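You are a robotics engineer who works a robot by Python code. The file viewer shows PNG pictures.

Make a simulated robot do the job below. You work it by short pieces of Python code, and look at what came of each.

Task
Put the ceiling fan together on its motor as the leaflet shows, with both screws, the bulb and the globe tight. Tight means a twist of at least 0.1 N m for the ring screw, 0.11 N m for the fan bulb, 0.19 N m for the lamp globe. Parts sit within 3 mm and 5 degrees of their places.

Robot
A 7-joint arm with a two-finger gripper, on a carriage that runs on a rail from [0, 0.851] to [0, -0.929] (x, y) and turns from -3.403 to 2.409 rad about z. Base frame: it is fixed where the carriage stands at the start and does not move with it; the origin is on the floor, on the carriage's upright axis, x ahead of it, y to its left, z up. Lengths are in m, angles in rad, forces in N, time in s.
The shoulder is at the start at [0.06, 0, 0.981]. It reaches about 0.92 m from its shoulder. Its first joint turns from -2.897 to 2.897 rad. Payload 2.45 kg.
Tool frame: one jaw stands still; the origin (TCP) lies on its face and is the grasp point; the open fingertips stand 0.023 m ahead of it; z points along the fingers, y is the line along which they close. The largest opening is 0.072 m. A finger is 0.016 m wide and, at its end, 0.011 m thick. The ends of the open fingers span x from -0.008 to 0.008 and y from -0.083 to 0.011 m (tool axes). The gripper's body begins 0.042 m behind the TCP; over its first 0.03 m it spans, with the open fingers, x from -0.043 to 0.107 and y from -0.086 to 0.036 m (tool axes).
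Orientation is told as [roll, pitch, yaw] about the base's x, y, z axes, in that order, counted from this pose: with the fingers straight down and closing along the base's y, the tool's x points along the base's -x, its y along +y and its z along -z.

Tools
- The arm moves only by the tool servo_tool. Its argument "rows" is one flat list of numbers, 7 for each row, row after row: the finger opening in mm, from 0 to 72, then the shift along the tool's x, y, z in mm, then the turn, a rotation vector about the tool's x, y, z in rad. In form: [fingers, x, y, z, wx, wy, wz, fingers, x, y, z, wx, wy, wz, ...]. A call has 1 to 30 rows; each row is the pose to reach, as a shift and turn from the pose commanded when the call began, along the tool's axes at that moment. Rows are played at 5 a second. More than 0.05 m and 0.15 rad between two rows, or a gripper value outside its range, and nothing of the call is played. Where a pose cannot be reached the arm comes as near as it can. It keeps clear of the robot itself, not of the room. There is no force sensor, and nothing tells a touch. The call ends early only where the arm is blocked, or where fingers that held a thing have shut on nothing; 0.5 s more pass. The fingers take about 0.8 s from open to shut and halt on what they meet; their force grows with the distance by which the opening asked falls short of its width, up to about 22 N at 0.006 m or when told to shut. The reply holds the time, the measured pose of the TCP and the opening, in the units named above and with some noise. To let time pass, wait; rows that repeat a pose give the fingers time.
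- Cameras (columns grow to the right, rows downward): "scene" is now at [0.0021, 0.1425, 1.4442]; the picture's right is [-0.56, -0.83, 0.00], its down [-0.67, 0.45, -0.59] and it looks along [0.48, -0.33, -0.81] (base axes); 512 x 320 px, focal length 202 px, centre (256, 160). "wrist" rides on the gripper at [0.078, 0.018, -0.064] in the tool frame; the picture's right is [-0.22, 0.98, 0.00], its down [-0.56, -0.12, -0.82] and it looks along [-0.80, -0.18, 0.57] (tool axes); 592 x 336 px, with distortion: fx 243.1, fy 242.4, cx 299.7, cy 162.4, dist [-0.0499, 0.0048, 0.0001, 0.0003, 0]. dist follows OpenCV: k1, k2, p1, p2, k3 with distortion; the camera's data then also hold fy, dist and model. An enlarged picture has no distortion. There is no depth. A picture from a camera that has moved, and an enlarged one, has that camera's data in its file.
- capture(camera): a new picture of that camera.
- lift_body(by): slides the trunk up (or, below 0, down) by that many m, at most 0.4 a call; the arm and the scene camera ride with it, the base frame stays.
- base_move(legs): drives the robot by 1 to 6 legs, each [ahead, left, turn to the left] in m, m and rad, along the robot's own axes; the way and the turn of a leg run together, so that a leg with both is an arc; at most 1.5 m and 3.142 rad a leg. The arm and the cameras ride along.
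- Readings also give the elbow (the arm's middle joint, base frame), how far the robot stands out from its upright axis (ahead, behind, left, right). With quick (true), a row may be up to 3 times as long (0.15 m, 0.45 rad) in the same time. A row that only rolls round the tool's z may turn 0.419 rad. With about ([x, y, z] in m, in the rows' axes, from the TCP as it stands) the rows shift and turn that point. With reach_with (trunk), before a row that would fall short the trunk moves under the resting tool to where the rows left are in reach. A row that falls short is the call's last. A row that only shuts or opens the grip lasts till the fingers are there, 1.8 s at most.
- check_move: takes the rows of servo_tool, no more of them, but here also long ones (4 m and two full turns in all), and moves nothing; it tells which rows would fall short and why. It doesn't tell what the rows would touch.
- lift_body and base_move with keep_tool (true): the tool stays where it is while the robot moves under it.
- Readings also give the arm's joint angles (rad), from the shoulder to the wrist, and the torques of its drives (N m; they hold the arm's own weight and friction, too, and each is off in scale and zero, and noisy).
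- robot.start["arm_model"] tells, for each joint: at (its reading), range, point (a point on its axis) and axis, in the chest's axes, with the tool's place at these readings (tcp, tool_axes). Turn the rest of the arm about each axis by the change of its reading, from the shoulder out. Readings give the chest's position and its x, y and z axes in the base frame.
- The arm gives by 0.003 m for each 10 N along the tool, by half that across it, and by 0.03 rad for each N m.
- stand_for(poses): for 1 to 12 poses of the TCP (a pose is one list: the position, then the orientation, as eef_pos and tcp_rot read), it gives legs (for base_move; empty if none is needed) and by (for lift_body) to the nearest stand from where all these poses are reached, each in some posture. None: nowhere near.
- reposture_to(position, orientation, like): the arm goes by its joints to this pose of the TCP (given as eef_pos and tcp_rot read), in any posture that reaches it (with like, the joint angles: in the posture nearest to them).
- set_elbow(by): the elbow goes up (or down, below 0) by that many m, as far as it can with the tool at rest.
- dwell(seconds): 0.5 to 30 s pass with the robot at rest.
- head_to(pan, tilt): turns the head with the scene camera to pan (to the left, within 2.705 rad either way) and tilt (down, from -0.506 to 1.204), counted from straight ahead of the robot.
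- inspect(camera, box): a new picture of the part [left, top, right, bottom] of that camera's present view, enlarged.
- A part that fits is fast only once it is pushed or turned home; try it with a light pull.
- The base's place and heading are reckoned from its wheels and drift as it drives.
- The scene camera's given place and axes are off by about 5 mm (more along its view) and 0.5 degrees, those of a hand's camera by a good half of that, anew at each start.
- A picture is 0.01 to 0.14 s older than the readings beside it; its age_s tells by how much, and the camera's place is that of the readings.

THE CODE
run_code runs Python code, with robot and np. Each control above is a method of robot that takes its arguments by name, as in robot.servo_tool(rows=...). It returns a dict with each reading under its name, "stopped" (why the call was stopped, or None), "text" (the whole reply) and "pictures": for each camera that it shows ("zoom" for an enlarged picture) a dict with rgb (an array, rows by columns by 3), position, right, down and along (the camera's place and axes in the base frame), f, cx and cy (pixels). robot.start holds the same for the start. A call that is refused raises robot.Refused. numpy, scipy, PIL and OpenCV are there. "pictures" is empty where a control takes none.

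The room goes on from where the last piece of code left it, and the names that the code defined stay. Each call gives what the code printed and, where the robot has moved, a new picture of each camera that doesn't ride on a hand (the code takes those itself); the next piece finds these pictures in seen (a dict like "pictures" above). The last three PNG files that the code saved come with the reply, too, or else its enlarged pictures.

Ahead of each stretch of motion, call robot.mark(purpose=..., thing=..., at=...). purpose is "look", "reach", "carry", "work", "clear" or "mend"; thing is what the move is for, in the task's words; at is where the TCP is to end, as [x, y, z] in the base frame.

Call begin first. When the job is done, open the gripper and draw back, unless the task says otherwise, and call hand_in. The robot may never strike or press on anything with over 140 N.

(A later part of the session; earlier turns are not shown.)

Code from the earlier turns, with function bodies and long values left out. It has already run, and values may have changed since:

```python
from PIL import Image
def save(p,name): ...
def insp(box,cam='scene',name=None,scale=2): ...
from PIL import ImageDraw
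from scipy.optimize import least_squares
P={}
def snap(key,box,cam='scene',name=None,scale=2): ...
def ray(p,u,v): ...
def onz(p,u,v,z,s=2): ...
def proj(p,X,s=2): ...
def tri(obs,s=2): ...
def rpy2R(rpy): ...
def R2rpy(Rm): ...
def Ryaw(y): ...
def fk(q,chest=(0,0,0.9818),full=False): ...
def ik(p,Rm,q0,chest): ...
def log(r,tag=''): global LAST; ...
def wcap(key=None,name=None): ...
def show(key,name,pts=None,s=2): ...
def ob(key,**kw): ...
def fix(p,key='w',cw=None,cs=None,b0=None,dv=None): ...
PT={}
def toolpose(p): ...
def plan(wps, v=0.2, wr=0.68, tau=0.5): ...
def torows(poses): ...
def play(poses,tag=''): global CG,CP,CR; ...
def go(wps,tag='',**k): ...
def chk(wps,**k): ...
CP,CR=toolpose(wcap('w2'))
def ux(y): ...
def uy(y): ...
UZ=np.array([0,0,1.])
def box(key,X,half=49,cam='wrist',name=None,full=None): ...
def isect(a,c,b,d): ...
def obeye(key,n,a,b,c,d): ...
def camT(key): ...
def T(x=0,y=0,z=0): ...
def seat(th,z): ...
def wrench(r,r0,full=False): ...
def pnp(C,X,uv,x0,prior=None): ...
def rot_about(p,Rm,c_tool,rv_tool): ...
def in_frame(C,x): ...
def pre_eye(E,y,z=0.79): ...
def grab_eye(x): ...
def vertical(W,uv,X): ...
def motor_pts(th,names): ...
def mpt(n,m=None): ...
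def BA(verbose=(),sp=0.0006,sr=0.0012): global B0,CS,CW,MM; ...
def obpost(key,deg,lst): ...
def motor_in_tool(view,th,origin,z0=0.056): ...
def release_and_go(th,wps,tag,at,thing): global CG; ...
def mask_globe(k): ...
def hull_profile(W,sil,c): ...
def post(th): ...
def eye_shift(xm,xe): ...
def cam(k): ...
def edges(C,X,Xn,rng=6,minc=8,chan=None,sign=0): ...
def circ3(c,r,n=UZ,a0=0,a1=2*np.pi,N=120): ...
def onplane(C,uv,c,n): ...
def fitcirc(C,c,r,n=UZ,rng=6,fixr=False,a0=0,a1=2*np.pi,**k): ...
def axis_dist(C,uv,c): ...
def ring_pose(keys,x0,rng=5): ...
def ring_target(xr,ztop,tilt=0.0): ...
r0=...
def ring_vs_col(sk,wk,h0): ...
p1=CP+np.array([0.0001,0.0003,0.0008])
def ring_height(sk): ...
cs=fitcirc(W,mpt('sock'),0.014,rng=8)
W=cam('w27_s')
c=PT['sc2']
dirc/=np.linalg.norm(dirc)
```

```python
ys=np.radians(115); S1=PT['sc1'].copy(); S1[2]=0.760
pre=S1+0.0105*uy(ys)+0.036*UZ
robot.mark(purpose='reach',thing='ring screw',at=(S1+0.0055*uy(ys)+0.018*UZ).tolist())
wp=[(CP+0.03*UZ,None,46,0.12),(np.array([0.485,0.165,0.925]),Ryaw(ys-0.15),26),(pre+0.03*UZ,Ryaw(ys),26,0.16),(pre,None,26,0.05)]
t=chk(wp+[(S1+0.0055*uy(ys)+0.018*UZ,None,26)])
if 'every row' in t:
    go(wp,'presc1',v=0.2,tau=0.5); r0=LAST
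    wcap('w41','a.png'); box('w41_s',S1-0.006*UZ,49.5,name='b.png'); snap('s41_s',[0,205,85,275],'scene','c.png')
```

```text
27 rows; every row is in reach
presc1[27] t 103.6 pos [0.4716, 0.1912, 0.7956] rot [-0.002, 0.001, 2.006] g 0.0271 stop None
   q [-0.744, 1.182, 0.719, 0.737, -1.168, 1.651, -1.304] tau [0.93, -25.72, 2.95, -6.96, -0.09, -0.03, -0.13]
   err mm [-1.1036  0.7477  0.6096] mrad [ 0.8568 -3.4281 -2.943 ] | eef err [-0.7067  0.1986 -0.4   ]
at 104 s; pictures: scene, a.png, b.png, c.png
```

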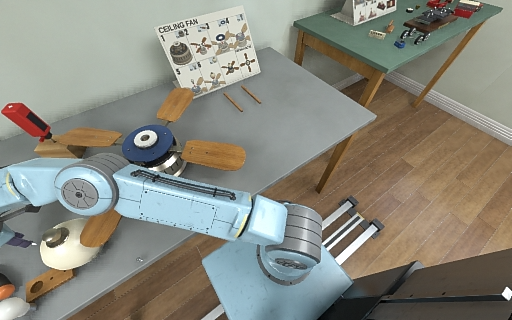

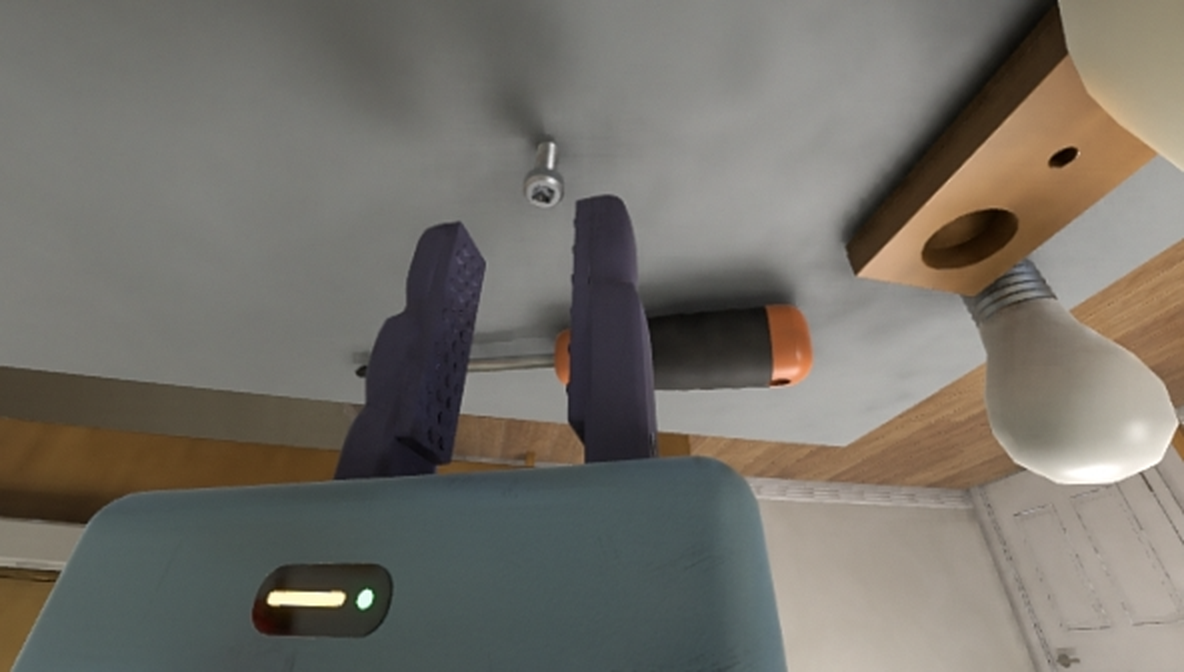

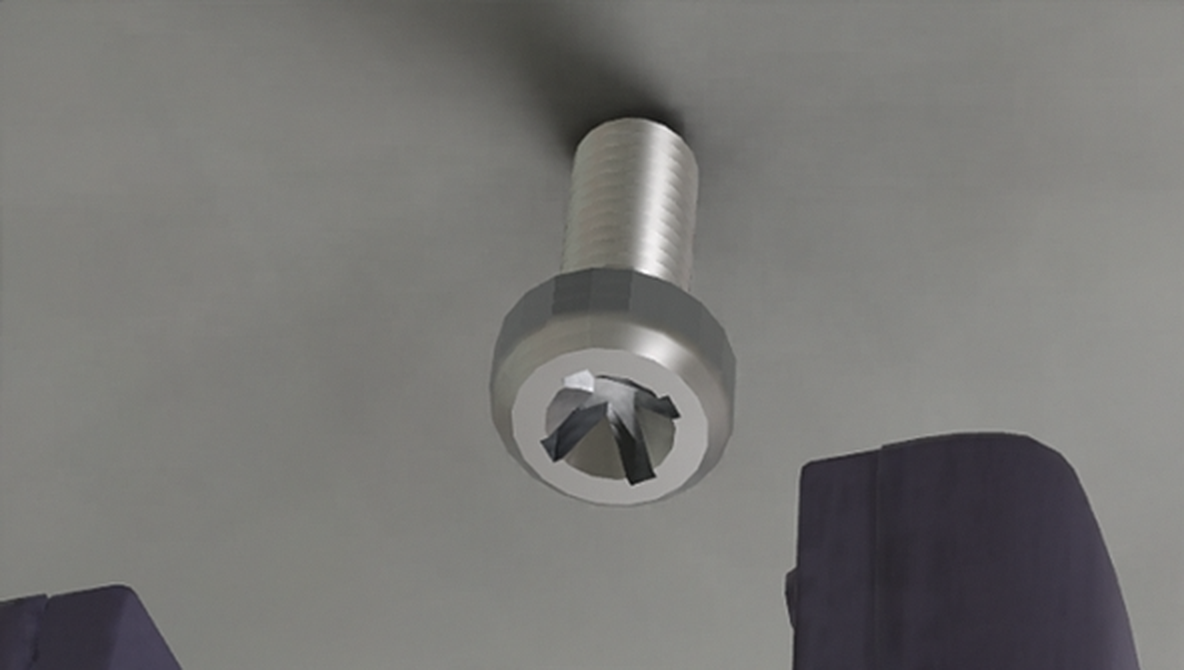

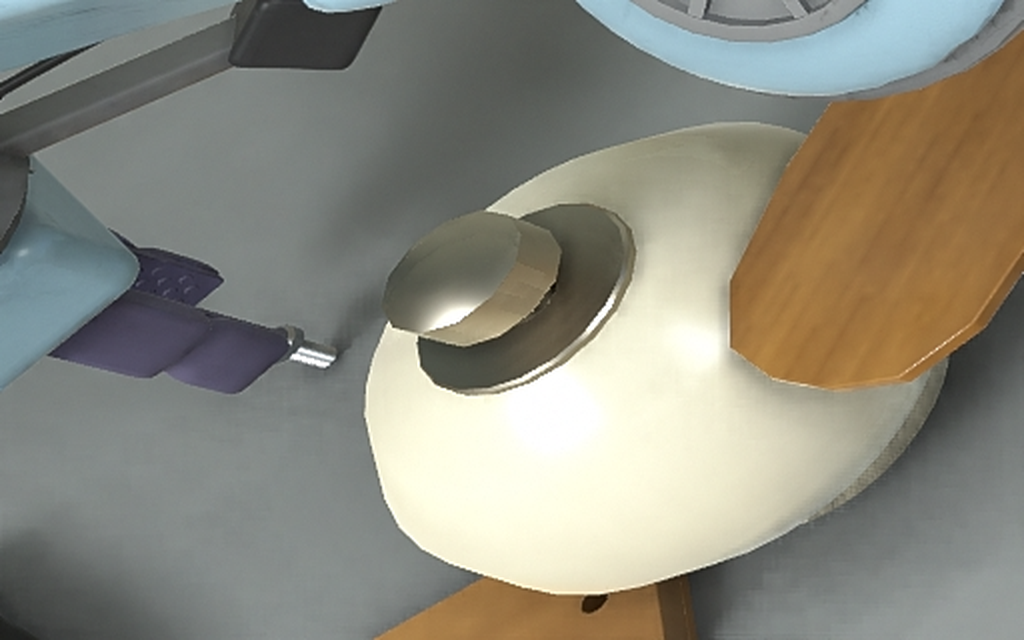

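```python
ob('w41_s',sc1=(610,427)); snap('w41_b',[440,115,592,250],'wrist','a.png')
W=cam('w41_s'); print(tri([(W,610,427),(cam('w9_s'),715,402),(cam('s0_scr'),780,108),(cam('s1_globe'),124,302)]))
for zt in (0.759,0.760):
    c,r_,n,md,_=fitcirc(W,onz(W,610,427,zt),0.0044,rng=5,minc=4); print(c,r_,n,md)
    dirc=(W['position']-c)*[1,1,0]; dirc/=np.linalg.norm(dirc)
    print([axis_dist(W,uv,c) for uv in [(491,375),(736,385),(570,190),(698,200)]])
    print([vertical(W,uv,c+r2*dirc)[2]-zt for uv,r2 in [((620,267),0.0055),((617,312),0.0055),((637,117),0.003)]])
C=camT('w41_s')
for z in (0.0355,0.0365): print(1000*onz(C,610,427,z))
```

```text
(array([0.4813, 0.1953, 0.7593]), [np.float64(0.77), np.float64(0.59), np.float64(0.07), np.float64(0.23)])
[0.4807 0.1963 0.759 ] 0.004403939459404291 120 0.013107033813486348
[(np.float64(5.57), np.float64(0.757)), (np.float64(5.51), np.float64(0.7552)), (np.float64(3.12), np.float64(0.7424)), (np.float64(3.06), np.float64(0.7416))]
[np.float64(-0.004262716458869997), np.float64(-0.0011453240144665422), np.float64(-0.01907907268766751)]
[0.4807 0.1954 0.76  ] 0.004360488276011248 120 0.012804538707575884
[(np.float64(5.51), np.float64(0.758)), (np.float64(5.45), np.float64(0.7562)), (np.float64(3.09), np.float64(0.7435)), (np.float64(3.03), np.float64(0.7428))]
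[np.float64(-0.0041489589339213095), np.float64(-0.0010644199918526942), np.float64(-0.018847657014426256)]
[ 1.6292 -9.6717 35.5   ]
[ 0.8523 -9.9932 36.5   ]
at 104 s; pictures: a.png
```

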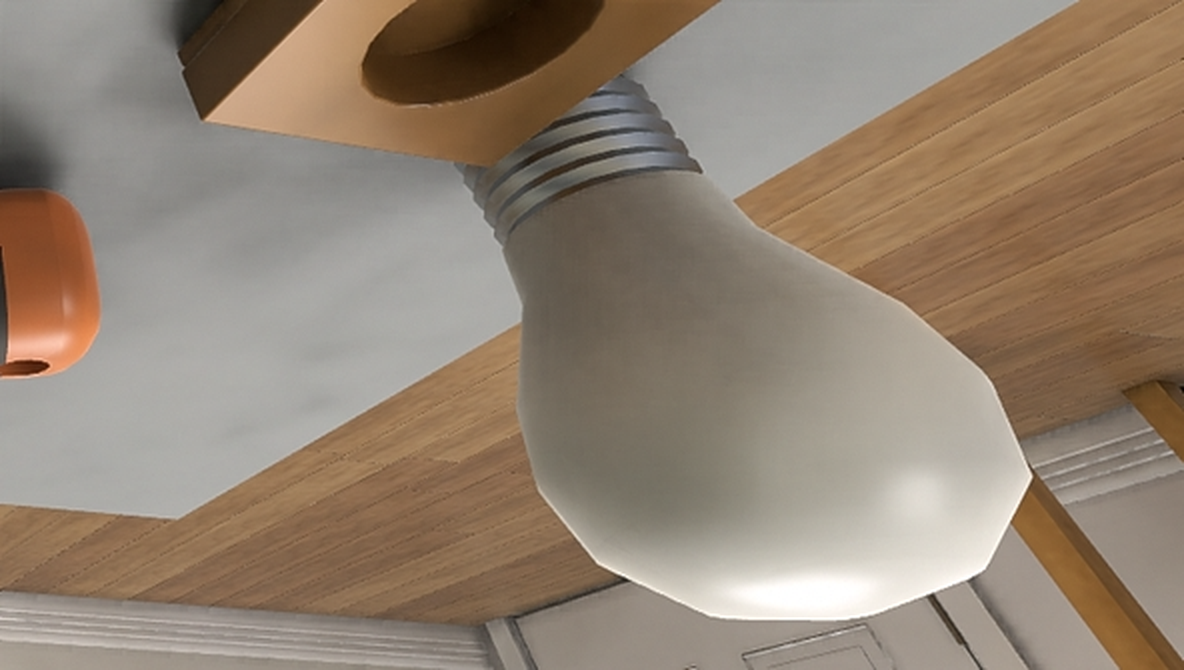

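```python
def head_in_tool(key,x0,rng=10,n=UZ):
    C=camT(key); c,r_,nn,md,_=fitcirc(C,x0,0.0044,n,rng=rng,minc=4); o=C['position']; c2=o+(c-o)*0.0044/r_
    print('head at given depth',1000*c,'r',round(1000*r_,3),'n',nn,'md',round(md,3),'| by size',1000*c2); return c,c2
go([(T(0.6,-1.2,12),None,21,0.03),(T(0.6,-2.4,19.4),None,19,0.018)],'dsc1',tau=0.3)
wcap('w42'); snap('w42_s',[220,80,319,136],'wrist','b.png')
```

```text
dsc1[6] t 105.2 pos [0.4747, 0.1916, 0.7771] rot [-0.003, -0.004, 2.003] g 0.0201 stop None
   q [-0.742, 1.21, 0.716, 0.735, -1.162, 1.62, -1.293] tau [1.12, -26.42, 2.95, -6.39, -0.01, -0.13, -0.09]
   err mm [0.239  0.2594 0.617 ] mrad [ 1.898  -1.902  -3.8323] | eef err [-0.0354  0.1281  0.5   ]
at 105 s; pictures: scene, b.png
```

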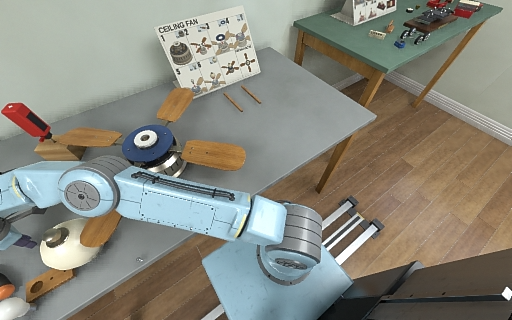

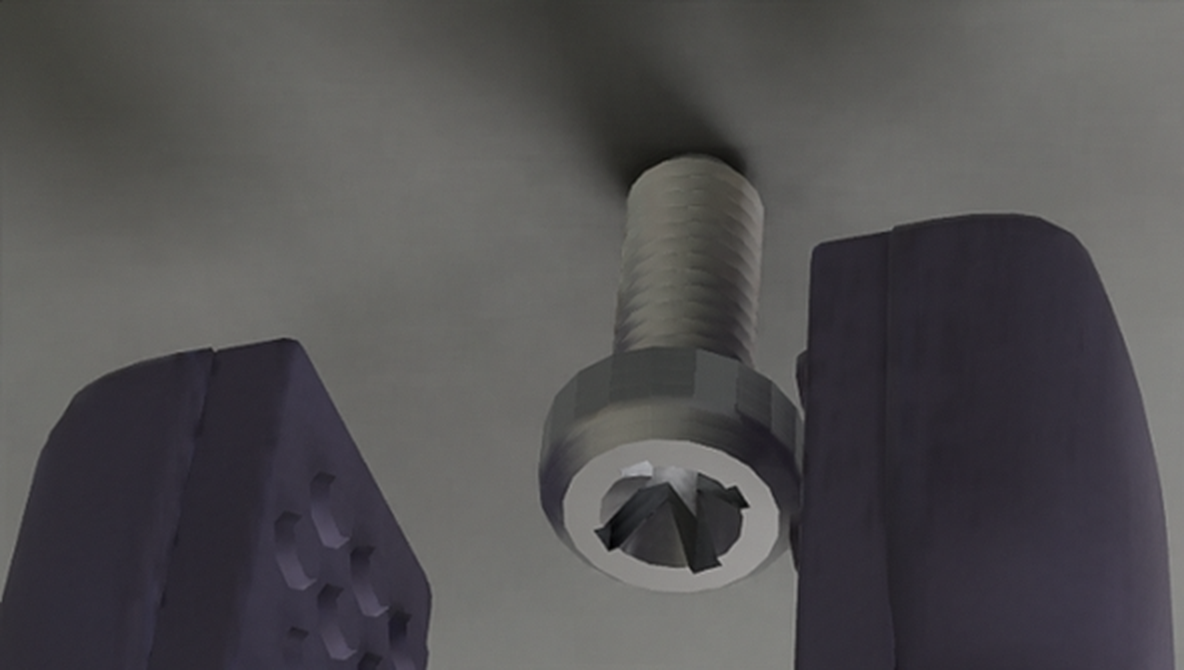

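```python
C=camT('w42_s'); c,c2=head_in_tool('w42_s',onz(C,671,516,0.018),rng=4)
print('finger corner',1000*onz(C,812,243,0.023),1000*onz(C,797,600,0.008),1000*onz(C,797,600,0.009))
```

```text
head at given depth [-0.2448 -6.8519 18.    ] r 4.352 n 120 md 0.013 | by size [-1.1112 -7.171  18.8969]
finger corner [ 8.14    1.1038 23.    ] [ 4.3363 -0.0438  8.    ] [ 3.2996 -0.3544  9.    ]
at 105 s; pictures: none, as the robot has not moved
```

```python
pg=T(-0.6,-1.5,0.9); robot.mark(purpose='reach',thing='ring screw',at=pg.tolist())
r=play([(pg,CR,16),(pg,CR,13),(pg,CR,0)],'gsc1')
wcap('w43'); snap('w43_s',[220,80,319,136],'wrist','a.png')
```

```text
gsc1[3] t 106.3 pos [0.4772, 0.192, 0.7756] rot [-0.003, -0.003, 2.003] g 0.0094 stop None
   q [-0.745, 1.216, 0.712, 0.719, -1.162, 1.627, -1.302] tau [1.03, -26.71, 3.18, -6.59, -0.01, -0.08, -0.09]
   err mm [ 0.9564  0.9728 -0.7998] mrad [ 1.7911 -2.4033 -3.716 ] | eef err [ 1.3587 -0.6496 -0.1   ]
at 106 s; pictures: scene, a.png
```

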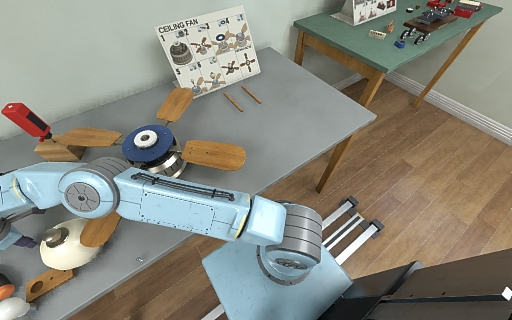

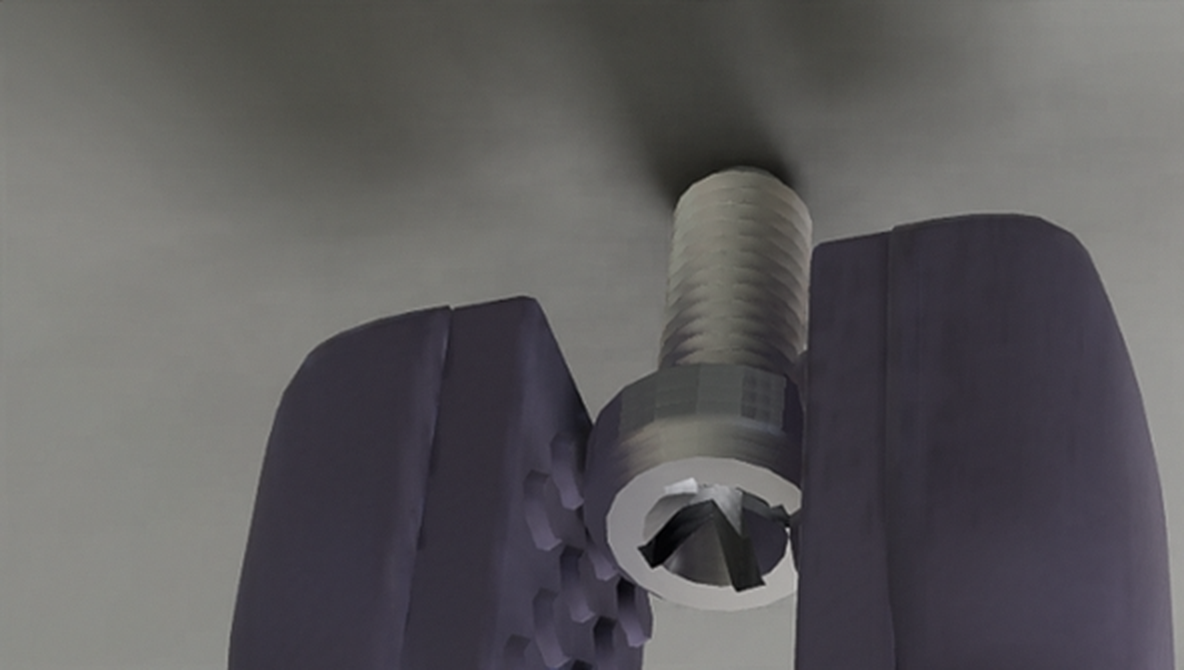

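```python
def screw_in_tool(key,top,sil,tipuv=None,ygrip=None):
    C=camT(key); c,c2=head_in_tool(key,onz(C,*top,0.018),rng=4)
    def f(t):
        a=np.array([t[0],t[1],1.]); a/=np.linalg.norm(a); res=[]
        for uv in sil:
            o,d=ray(C,uv[0]/2,uv[1]/2); n=np.cross(d,a); res.append(1000*(abs((c2-o)@n)/np.linalg.norm(n)-0.00308))
        if tipuv is not None:
            X=circ3(c2+0.0191*a,0.003,a); res.append((proj(C,X)[:,1].min()-tipuv)/23)
        return res
    s=least_squares(f,[0,0]); a=np.r_[s.x,1]; a/=np.linalg.norm(a); print('axis',a,'res',s.fun); return c2,a
screw_in_tool('w42_s',(671,516),[(626,225),(763,235),(614,340),(755,345)],154)
hc,ha=screw_in_tool('w43_s',(715,535),[(672,235),(811,240),(659,355),(805,335)],166)
HN=np.array([0.4830,-0.1982,0.867]); yi=np.radians(178)
tip=hc+0.0193*ha; pin_=HN-Ryaw(yi)@tip
robot.mark(purpose='carry',thing='ring screw',at=(pin_-0.008*UZ).tolist())
wp=[(CP+0.03*UZ,None,0,0.08),(np.array([0.485,0.14,0.93]),Ryaw(ys+0.2),0),(pin_+0.045*UZ,Ryaw(yi),0),(pin_+0.011*UZ,None,0,0.04)]
if 'every row' in chk(wp):
    go(wp,'carrysc1',v=0.2,tau=0.5); r0=LAST
    wcap('w44','a.png'); snap('w44_s',[215,62,335,140],'wrist','b.png'); snap('s44_m',[110,120,200,185],'scene','c.png')
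```

```text
head at given depth [-0.2448 -6.8519 18.    ] r 4.352 n 120 md 0.013 | by size [-1.1112 -7.171  18.8969]
axis [0.0042 0.0026 1.    ] res [-0.06   -0.0235 -0.0367 -0.0928  0.0075]
head at given depth [-1.638  -5.4038 18.    ] r 4.437 n 94 md 0.023 | by size [-0.9614 -5.1711 17.3117]
axis [0.0037 0.0187 0.9998] res [-0.032  -0.0346 -0.0321 -0.0199  0.0047]
21 rows; every row is in reach
carrysc1[21] t 111.0 pos [0.4839, -0.2051, 0.915] rot [-0.004, -0.002, 3.104] g 0.0094 stop None
   q [0.408, 0.597, 1.166, 1.843, -0.977, 1.318, -2.506] tau [1.34, -14.05, 4.35, -6.66, 0.16, -0.14, -0.09]
   err mm [-0.496  -2.4616 -0.0866] mrad [ 3.2684  3.2703 -3.4352] | eef err [ 0.1783 -2.061   0.3918]
at 111 s; pictures: scene, a.png, b.png, c.png
```

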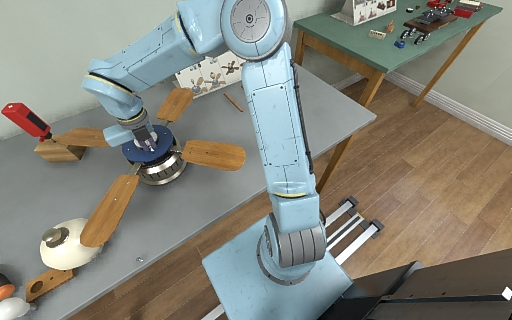

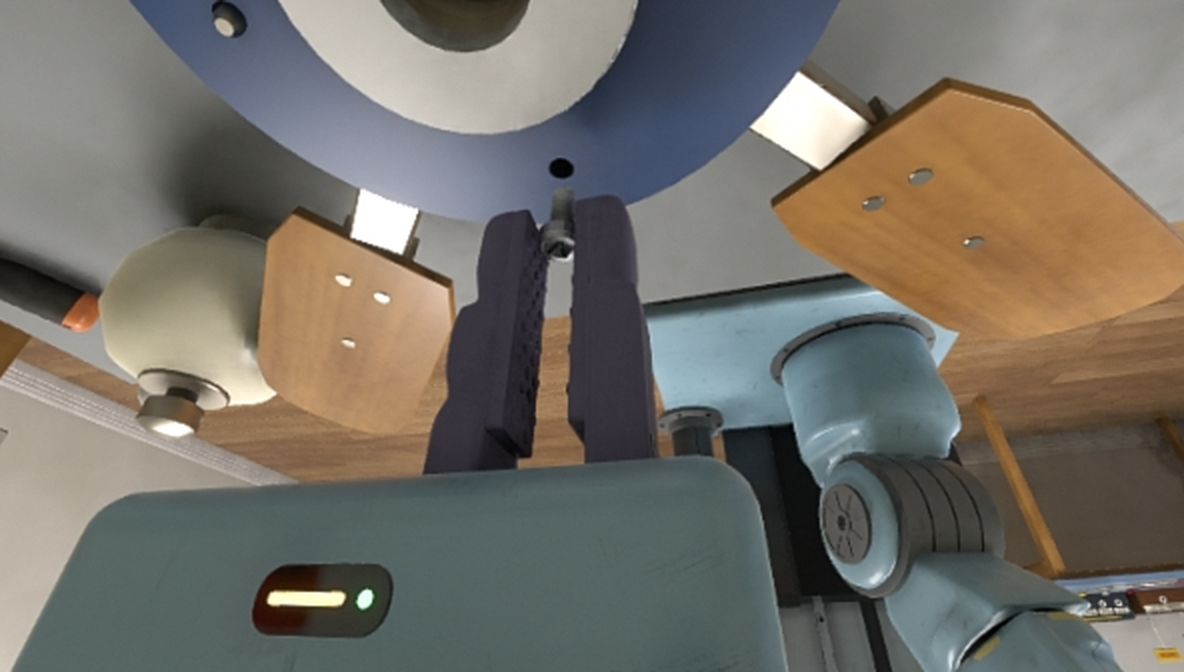

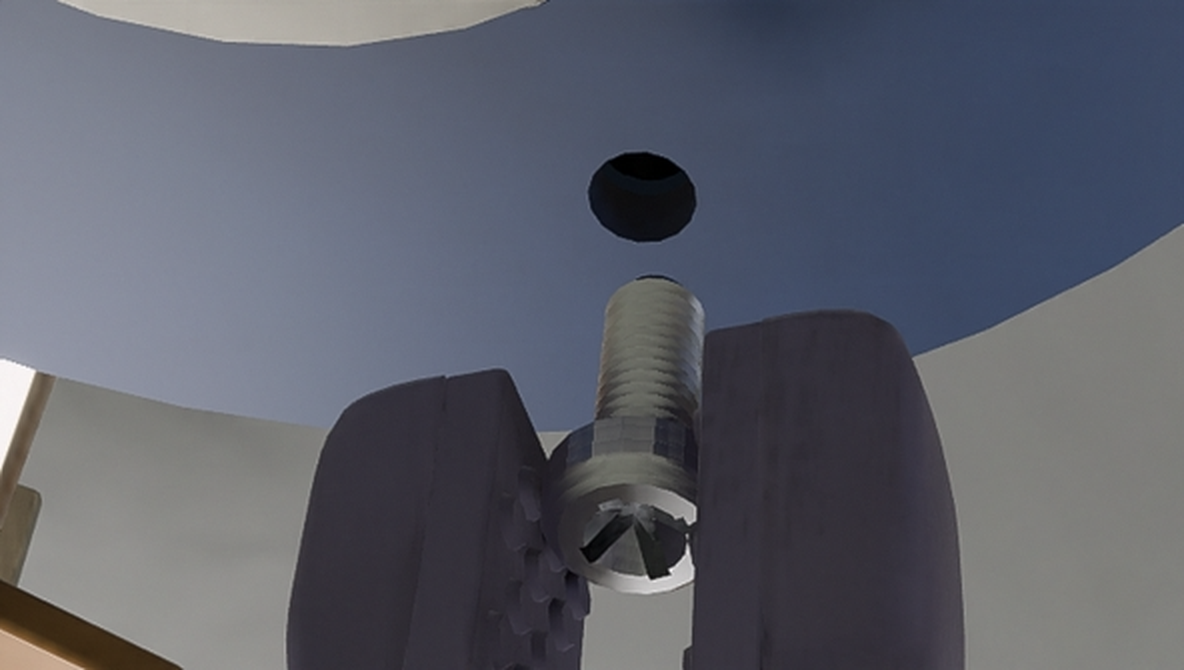

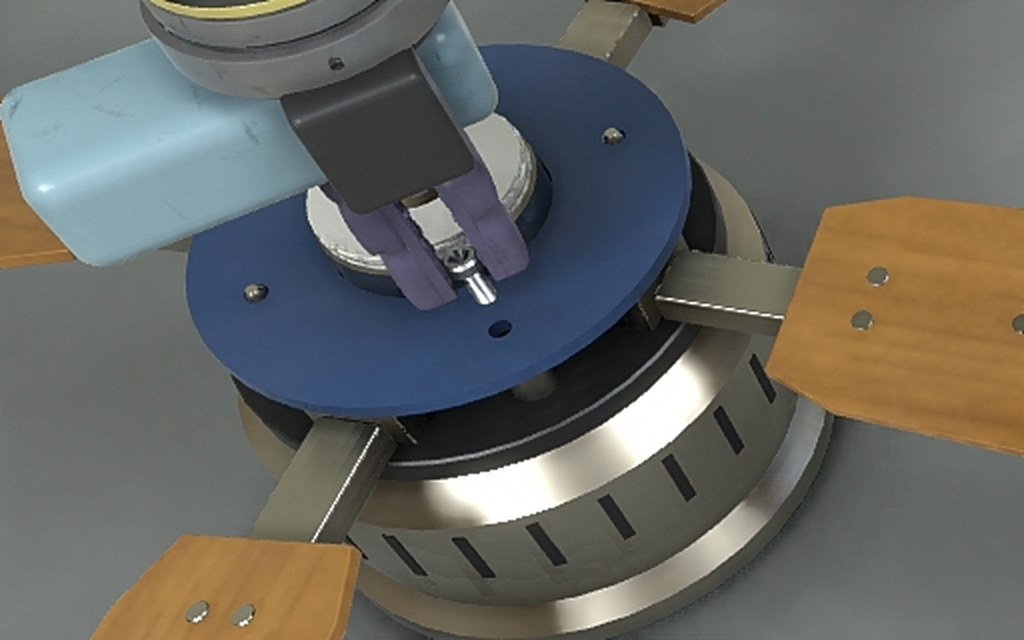

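```python
snap('w44_c',[95,0,330,100],'wrist','a.png'); snap('w44_g',[35,95,165,230],'wrist','b.png')
hc,ha=screw_in_tool('w44_s',(636,539),[(604,325),(703,325),(596,410),(700,400)],279)
C=camT('w44_s')
for z in (0.047,0.048,0.049):
    c,r_,n,md,_=fitcirc(C,onz(C,642,196,z),0.0034,rng=4); print(1000*c,1000*r_,n,md)
print('tip',1000*(hc+0.0195*ha))
C=camT('w44_c')
for z in (0.029,0.030,0.031):
    c,r_,n,md,_=fitcirc(C,[0.056,-0.008,z],0.014,rng=14); print('sock',1000*c,1000*r_,n,md)
```

```text
head at given depth [-1.6616 -5.3918 18.    ] r 4.452 n 88 md 0.026 | by size [-0.7304 -5.0717 17.053 ]
axis [-0.0168  0.0121  0.9998] res [-0.0181 -0.0899 -0.0996  0.031   0.0098]
[-0.0696 -5.8578 47.    ] 3.4583579521674186 120 0.016580323834850627
[-0.7813 -6.1115 48.    ] 3.4895181187013034 120 0.016733828916922627
[-1.4927 -6.3657 49.    ] 3.5206619444245075 120 0.017089718744244756
tip [-1.0584 -4.8359 36.5488]
sock [55.6546 -8.3906 29.    ] 13.974215569283544 61 0.023252343338189124
sock [55.4055 -8.7206 30.    ] 14.124884314727007 61 0.023244011849265014
sock [55.1535 -9.0503 31.    ] 14.272904928396645 61 0.02478462684407136
at 111 s; pictures: a.png, b.png
```

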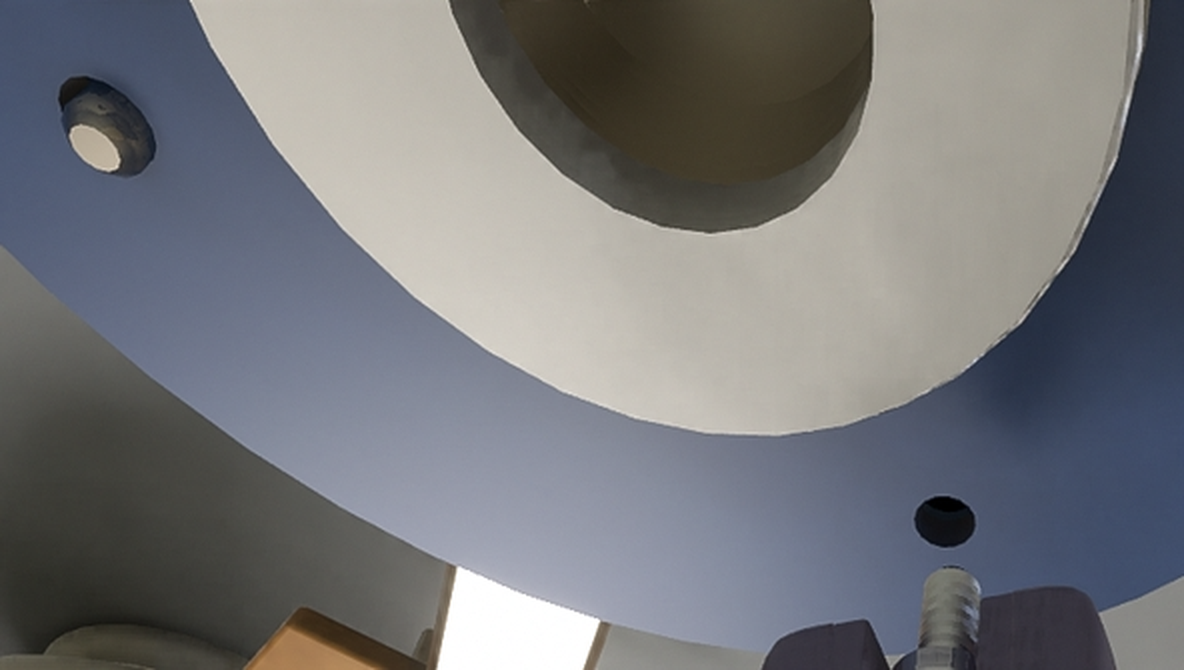

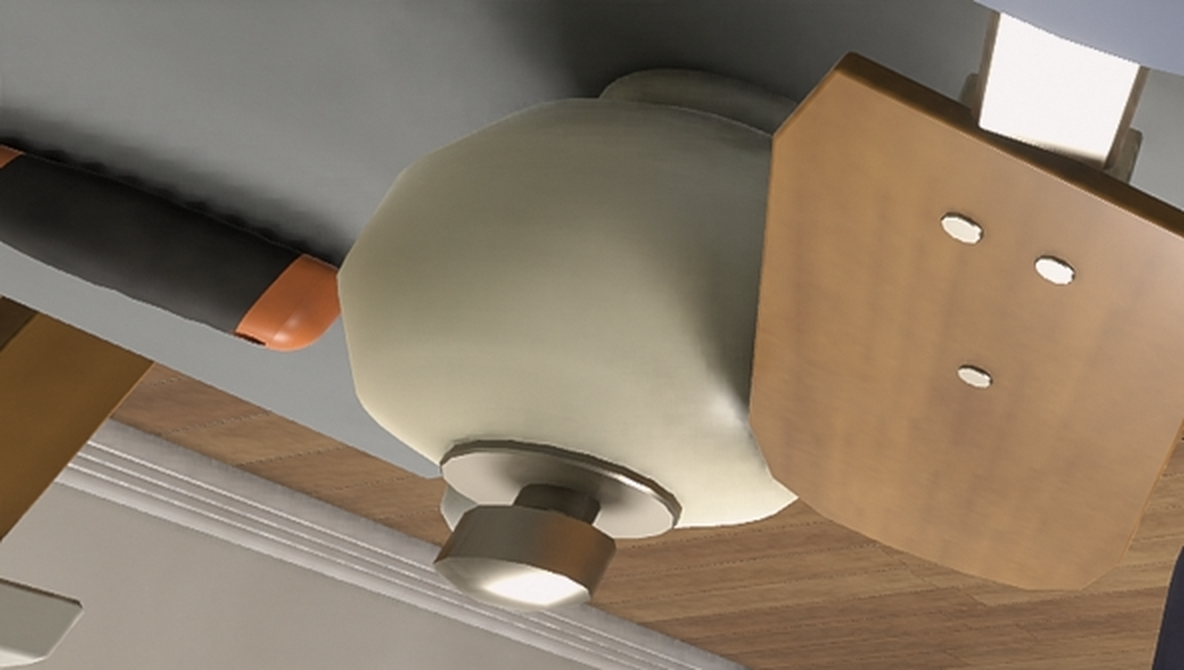

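```python
def motor_by_socket(key,guess):
    C=camT(key); tp,tR=toolpose(P[key]); n=tR.T@(-UZ)
    c,r_,nn,md,_=fitcirc(C,guess,0.014,n,rng=14); o=C['position']; c2=o+(c-o)*0.014/r_
    return (lambda X: c2+tR.T@(X-mpt('sock'))),nn,md
go([(T(0,-0.7,9.3),None,0)],'lowsc1',v=0.018,tau=0.3)
wcap('w45'); snap('w45_s',[220,68,319,124],'wrist','b.png'); snap('w45_c',[95,0,330,100],'wrist'); snap('s45_m',[110,120,195,173],'scene','c.png')
m2t,nn,md=motor_by_socket('w45_c',[0.0556,-0.0075,0.020]); print(nn,md,'sock',1000*m2t(mpt('sock')),'boss',1000*m2t(mpt('bossN')))
```

```text
lowsc1[5] t 112.2 pos [0.4849, -0.2026, 0.9045] rot [-0.003, -0.001, 3.1] g 0.0094 stop None
   q [0.394, 0.609, 1.154, 1.859, -0.984, 1.292, -2.477] tau [1.05, -14.09, 4.21, -6.55, 0.05, -0.15, -0.07]
   err mm [-0.9193  0.3535 -1.2387] mrad [ 4.5989  2.24   -5.096 ] | eef err [ 1.1539 -0.2606 -0.8082]
65 0.022625807273623025 sock [56.5819 -5.7525 19.1141] boss [-0.2379 -3.3844 45.1901]
at 112 s; pictures: scene, b.png, c.png
```

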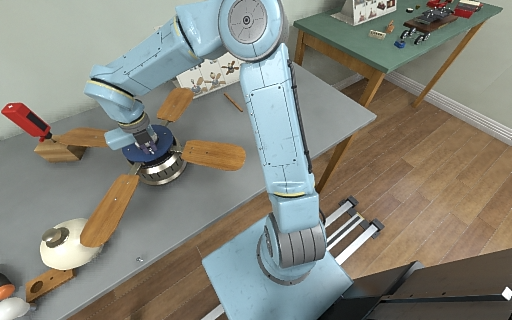

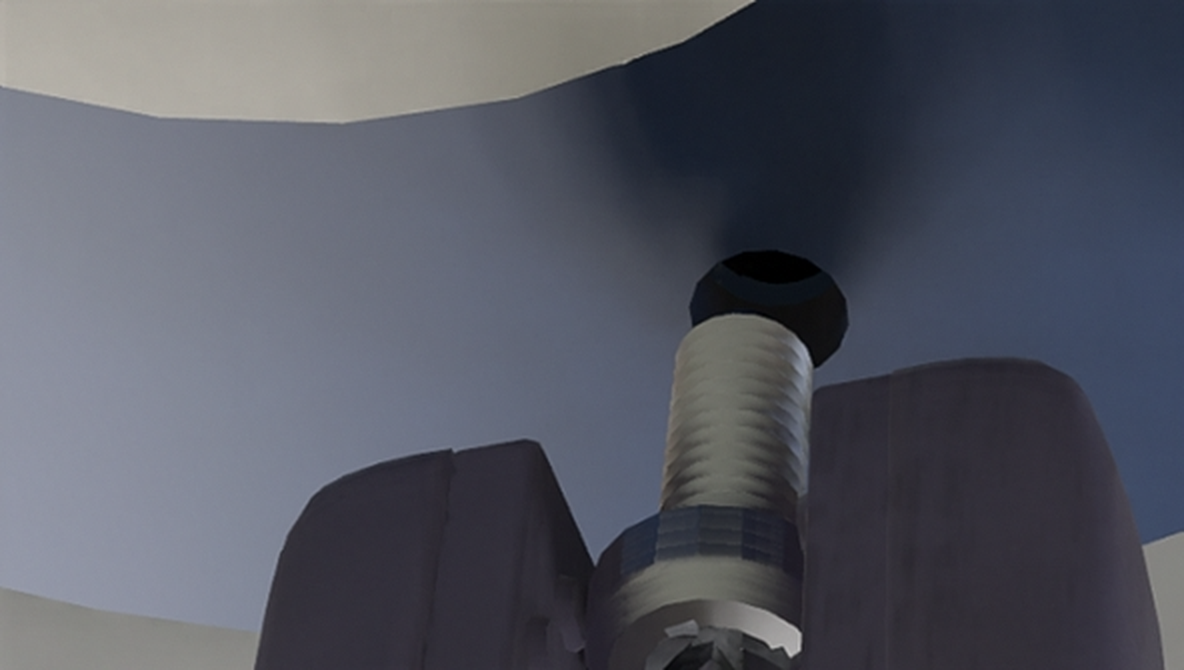

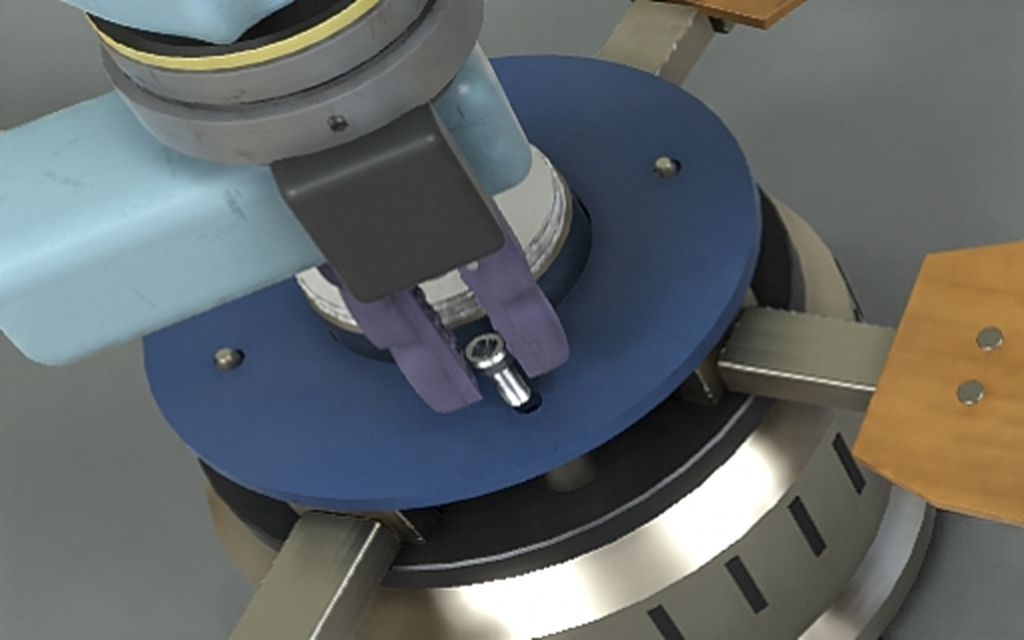

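```python
for i in range(3):
    log(robot.dwell(seconds=0.5),'dwell'); wcap('w46'); snap('w46_c',[95,0,330,100],'wrist')
    m2t,nn,md=motor_by_socket('w46_c',[0.0566,-0.006,0.019]); print(nn,md,'sock',1000*m2t(mpt('sock')),'boss',1000*m2t(mpt('bossN')))
snap('w46_s',[220,68,319,124],'wrist','b.png')
C=camT('w46_s'); print(fitcirc(C,onz(C,769,311,0.0374),0.0034,rng=5,fixr=True)[:4])
```

```text
dwell t 112.7 pos [0.4848, -0.2027, 0.9046] rot [-0.005, -0.003, 3.102] g 0.0094 stop None
   q [0.394, 0.609, 1.154, 1.859, -0.984, 1.292, -2.477] tau [1.33, -14.0, 4.3, -6.81, 0.13, -0.02, -0.16]
65 0.023082361831053624 sock [56.637  -5.8559 19.2145] boss [-0.1844 -3.5098 45.2891]
dwell t 113.2 pos [0.4848, -0.2028, 0.9046] rot [-0.005, -0.003, 3.102] g 0.0094 stop None
   q [0.394, 0.609, 1.154, 1.859, -0.984, 1.292, -2.477] tau [1.16, -13.98, 4.52, -6.31, 0.13, -0.07, -0.08]
65 0.02587881346097394 sock [56.6426 -5.8581 19.2091] boss [-0.1777 -3.5116 45.2861]
dwell t 113.7 pos [0.4848, -0.2028, 0.9046] rot [-0.005, -0.003, 3.102] g 0.0094 stop None
   q [0.394, 0.609, 1.154, 1.859, -0.984, 1.292, -2.477] tau [1.02, -13.87, 4.57, -6.53, 0.11, -0.06, -0.07]
65 0.0249308050881223 sock [56.6514 -5.8602 19.195 ] boss [-0.1688 -3.5107 45.2719]
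(array([ 0.0008, -0.0033,  0.0374]), 0.0034, 88, 0.05399347288747485)
at 114 s; pictures: scene, b.png
```

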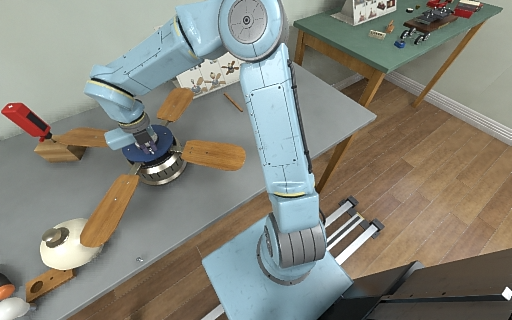

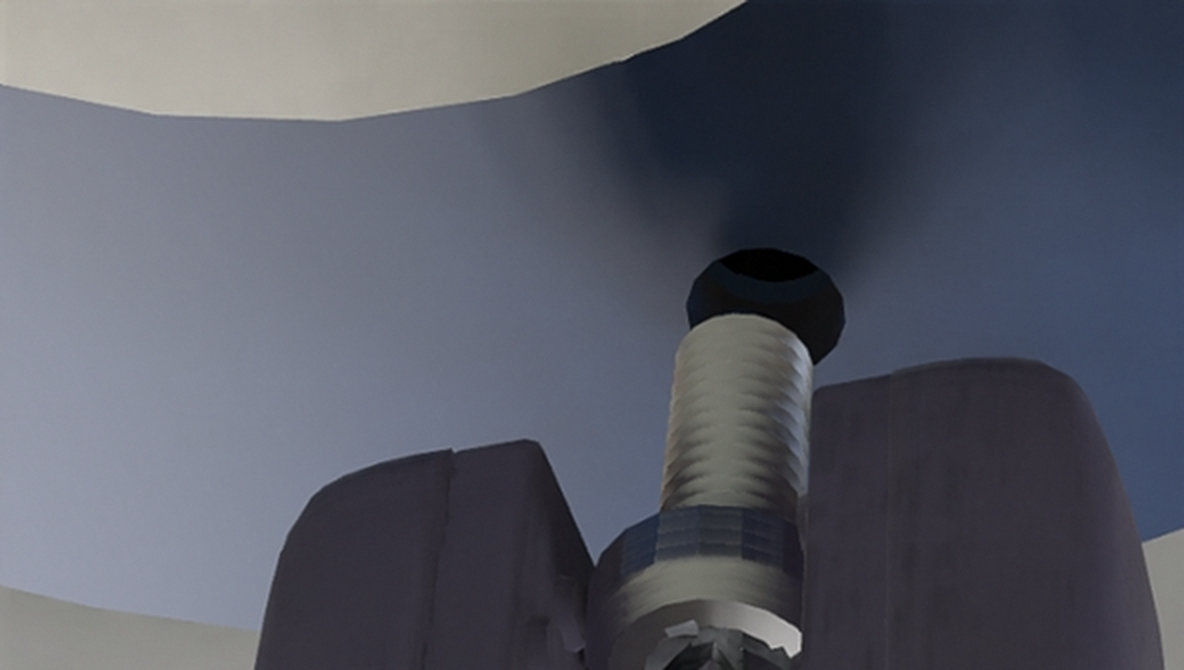

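```python
play([(T(1.1,1.3,0),CR,0)],'adj')
wcap('w47'); snap('w47_s',[220,68,319,124],'wrist','b.png'); snap('w47_c',[95,0,330,100],'wrist'); snap('s47_m',[110,120,195,173],'scene','c.png')
m2t,nn,md=motor_by_socket('w47_c',[0.0556,-0.007,0.019]); print(nn,md,'sock',1000*m2t(mpt('sock')),'boss',1000*m2t(mpt('bossN')))
```

```text
adj[1] t 114.2 pos [0.485, -0.204, 0.9021] rot [-0.005, -0.003, 3.102] g 0.0094 stop None
   q [0.398, 0.611, 1.152, 1.859, -0.984, 1.29, -2.48] tau [1.33, -13.82, 4.43, -6.31, 0.18, -0.14, -0.11]
   err mm [-0.1328 -0.4298 -1.2853] mrad [ 4.0481  4.3626 -3.9972] | eef err [ 0.1999 -0.323  -3.2082]
71 0.024524024340158088 sock [55.3583 -7.8999 18.1905] boss [-1.4091 -5.6104 44.3874]
at 114 s; pictures: scene, b.png, c.png
```

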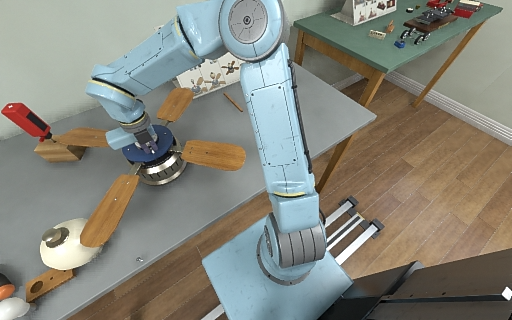

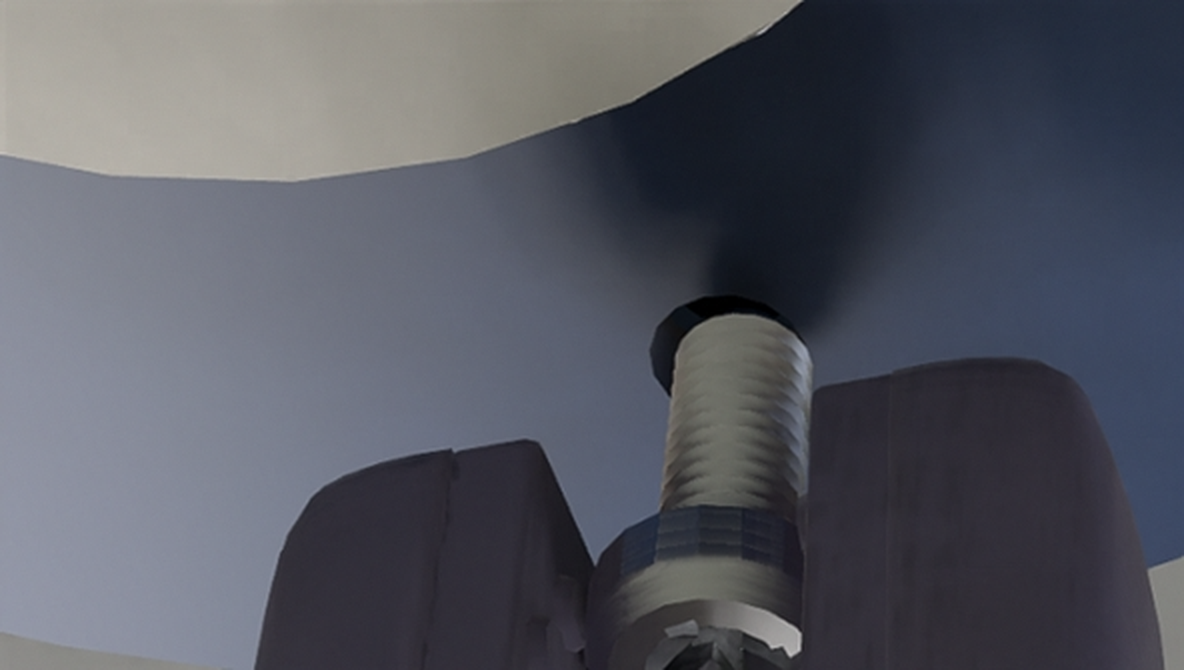

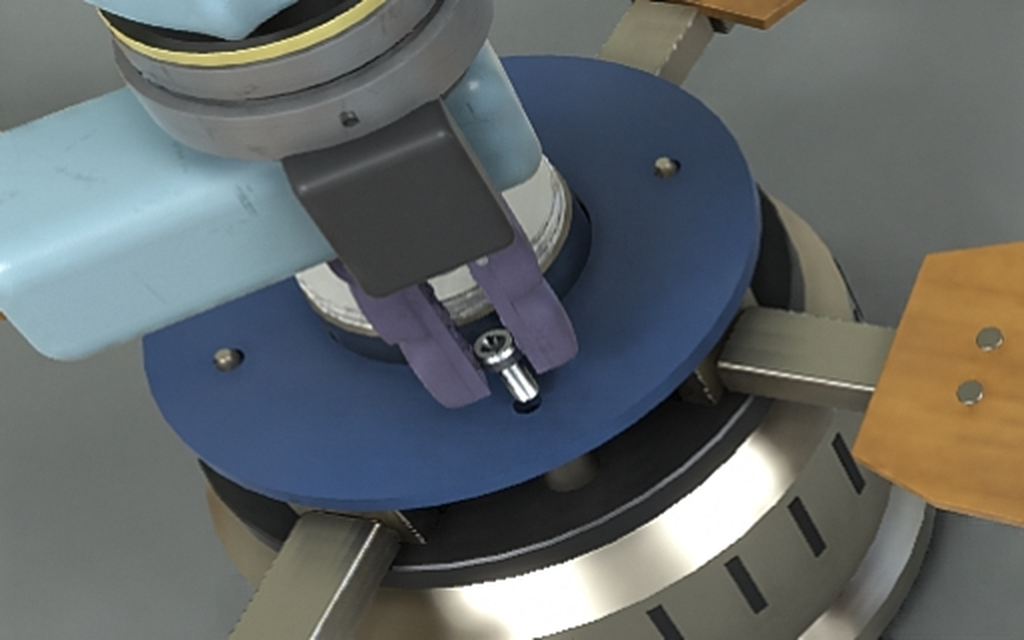

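```python
def wrist_in_world(key,m2t):
    o=m2t(np.zeros(3)); A=np.array([m2t(e)-o for e in np.eye(3)]).T   # tool = A X + o
    C=camT(key); q=dict(C); q.update(position=A.T@(C['position']-o),right=A.T@C['right'],down=A.T@C['down'],along=A.T@C['along']); return q,(lambda x:A.T@(x-o))
W,t2m=wrist_in_world('w47_s',m2t)
S=fix(P['s47_m'],'s'); h=fitcirc(S,onz(S,526,403,0.867),0.0034,rng=2,fixr=True)[0]
S4=fix(P['s44_m'],'s'); h=fitcirc(S4,HN,0.0034,rng=3,fixr=True)[0]; print(h,onz(S4,253,288,mpt('pinL')[2])-mpt('pinL'),onz(S4,611,131,mpt('pinL')[2])-mpt('pinR'))
print(onz(S,225,353,mpt('pinL')[2])-mpt('pinL'),onz(S,663,163,mpt('pinL')[2])-mpt('pinR'))
hw=t2m(hc); print('head by wrist',hw, 'ring hole by wrist',fitcirc(W,onz(W,730,357,0.867),0.0034,rng=4,fixr=True)[0])
print(tri([(S,495,347),(W,*proj(W,hw)[0])]),proj(S,hw),proj(S,t2m(hc+0.0195*ha)))
im=Image.fromarray(P['s47_m']['rgb']).crop((225,155,285,215)).resize((720,720),Image.BICUBIC); d=ImageDraw.Draw(im)
for X in np.r_[circ3(hw,0.0044,N=24),circ3(t2m(hc+0.0191*ha),0.003,N=24)]:
    u,v=(proj(S,X,1)[0]-[225,155])*12; d.ellipse([u-2,v-2,u+2,v+2],fill=(255,0,0))
im.save('a.png')
```

```text
[ 0.4826 -0.1983  0.867 ] [ 0.0002 -0.0004  0.    ] [ 0.0006 -0.0004  0.    ]
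[ 0.0003 -0.0006  0.    ] [-0.     -0.0003  0.    ]
head by wrist [ 0.4839 -0.1987  0.8865] ring hole by wrist [ 0.4841 -0.1982  0.867 ]
(array([ 0.4844, -0.1991,  0.8869]), [np.float64(0.24), np.float64(0.24)]) [[493.7139 350.4644]] [[528.0339 400.6433]]
at 114 s; pictures: a.png
```

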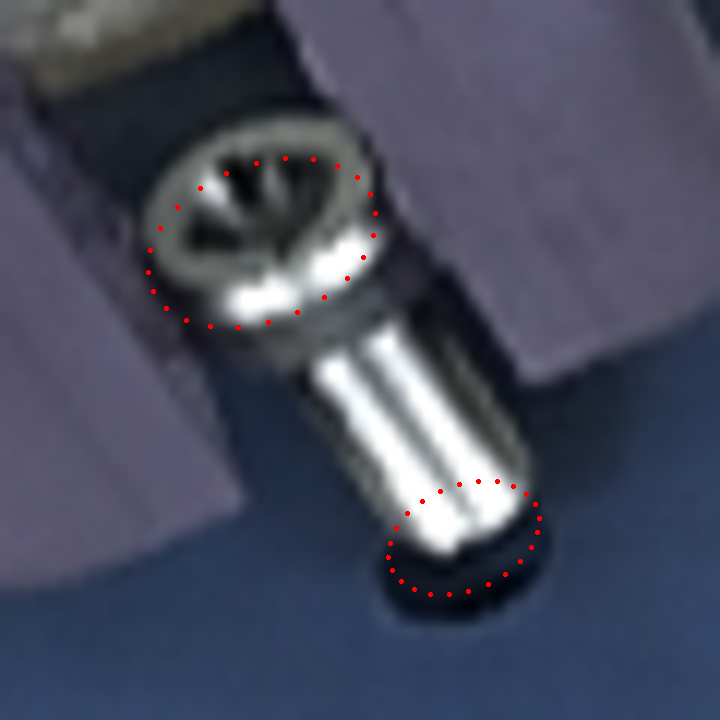

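```python
RTOP=0.00434
def head_in_tool(key,x0,rng=10,n=UZ):
    C=camT(key); c,r_,nn,md,_=fitcirc(C,x0,0.0044,n,rng=rng,minc=4); o=C['position']; c2=o+(c-o)*RTOP/r_
    print('head r',round(1000*r_,3),'n',nn,'md',round(md,3),'| by size',1000*c2); return c,c2
hc,ha=screw_in_tool('w43_s',(715,535),[(672,235),(811,240),(659,355),(805,335)],166)
tip=hc+0.0195*ha; print(1000*tip)
play([(T(-1.3,-0.6,1.0),CR,0)],'adj')
wcap('w48'); snap('w48_s',[220,68,319,124],'wrist','b.png'); snap('w48_c',[95,0,330,100],'wrist'); snap('s48_m',[110,120,195,173],'scene','c.png')
m2t,nn,md=motor_by_socket('w48_c',[0.0566,-0.007,0.0175]); print(nn,md,'sock',1000*m2t(mpt('sock')),'boss',1000*m2t(mpt('bossN')))
```

```text
head r 4.437 n 94 md 0.023 | by size [ 0.1263 -4.797  16.2051]
axis [-0.011   0.0132  0.9999] res [-0.0655 -0.0641 -0.069  -0.0535  0.0098]
[-0.0882 -4.5387 35.7023]
adj[1] t 114.7 pos [0.4843, -0.2037, 0.9018] rot [-0.005, -0.003, 3.102] g 0.0094 stop None
   q [0.396, 0.611, 1.152, 1.862, -0.986, 1.286, -2.475] tau [1.26, -13.62, 4.43, -6.33, 0.07, -0.14, -0.07]
   err mm [-0.6378 -0.3219 -3.1972] mrad [ 4.638   1.4767 -5.4759] | eef err [ 0.7782 -0.668  -2.5082]
69 0.020919100888805442 sock [56.267  -7.1698 17.1118] boss [-0.5718 -4.7784 43.1443]
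at 115 s; pictures: scene, b.png, c.png
```

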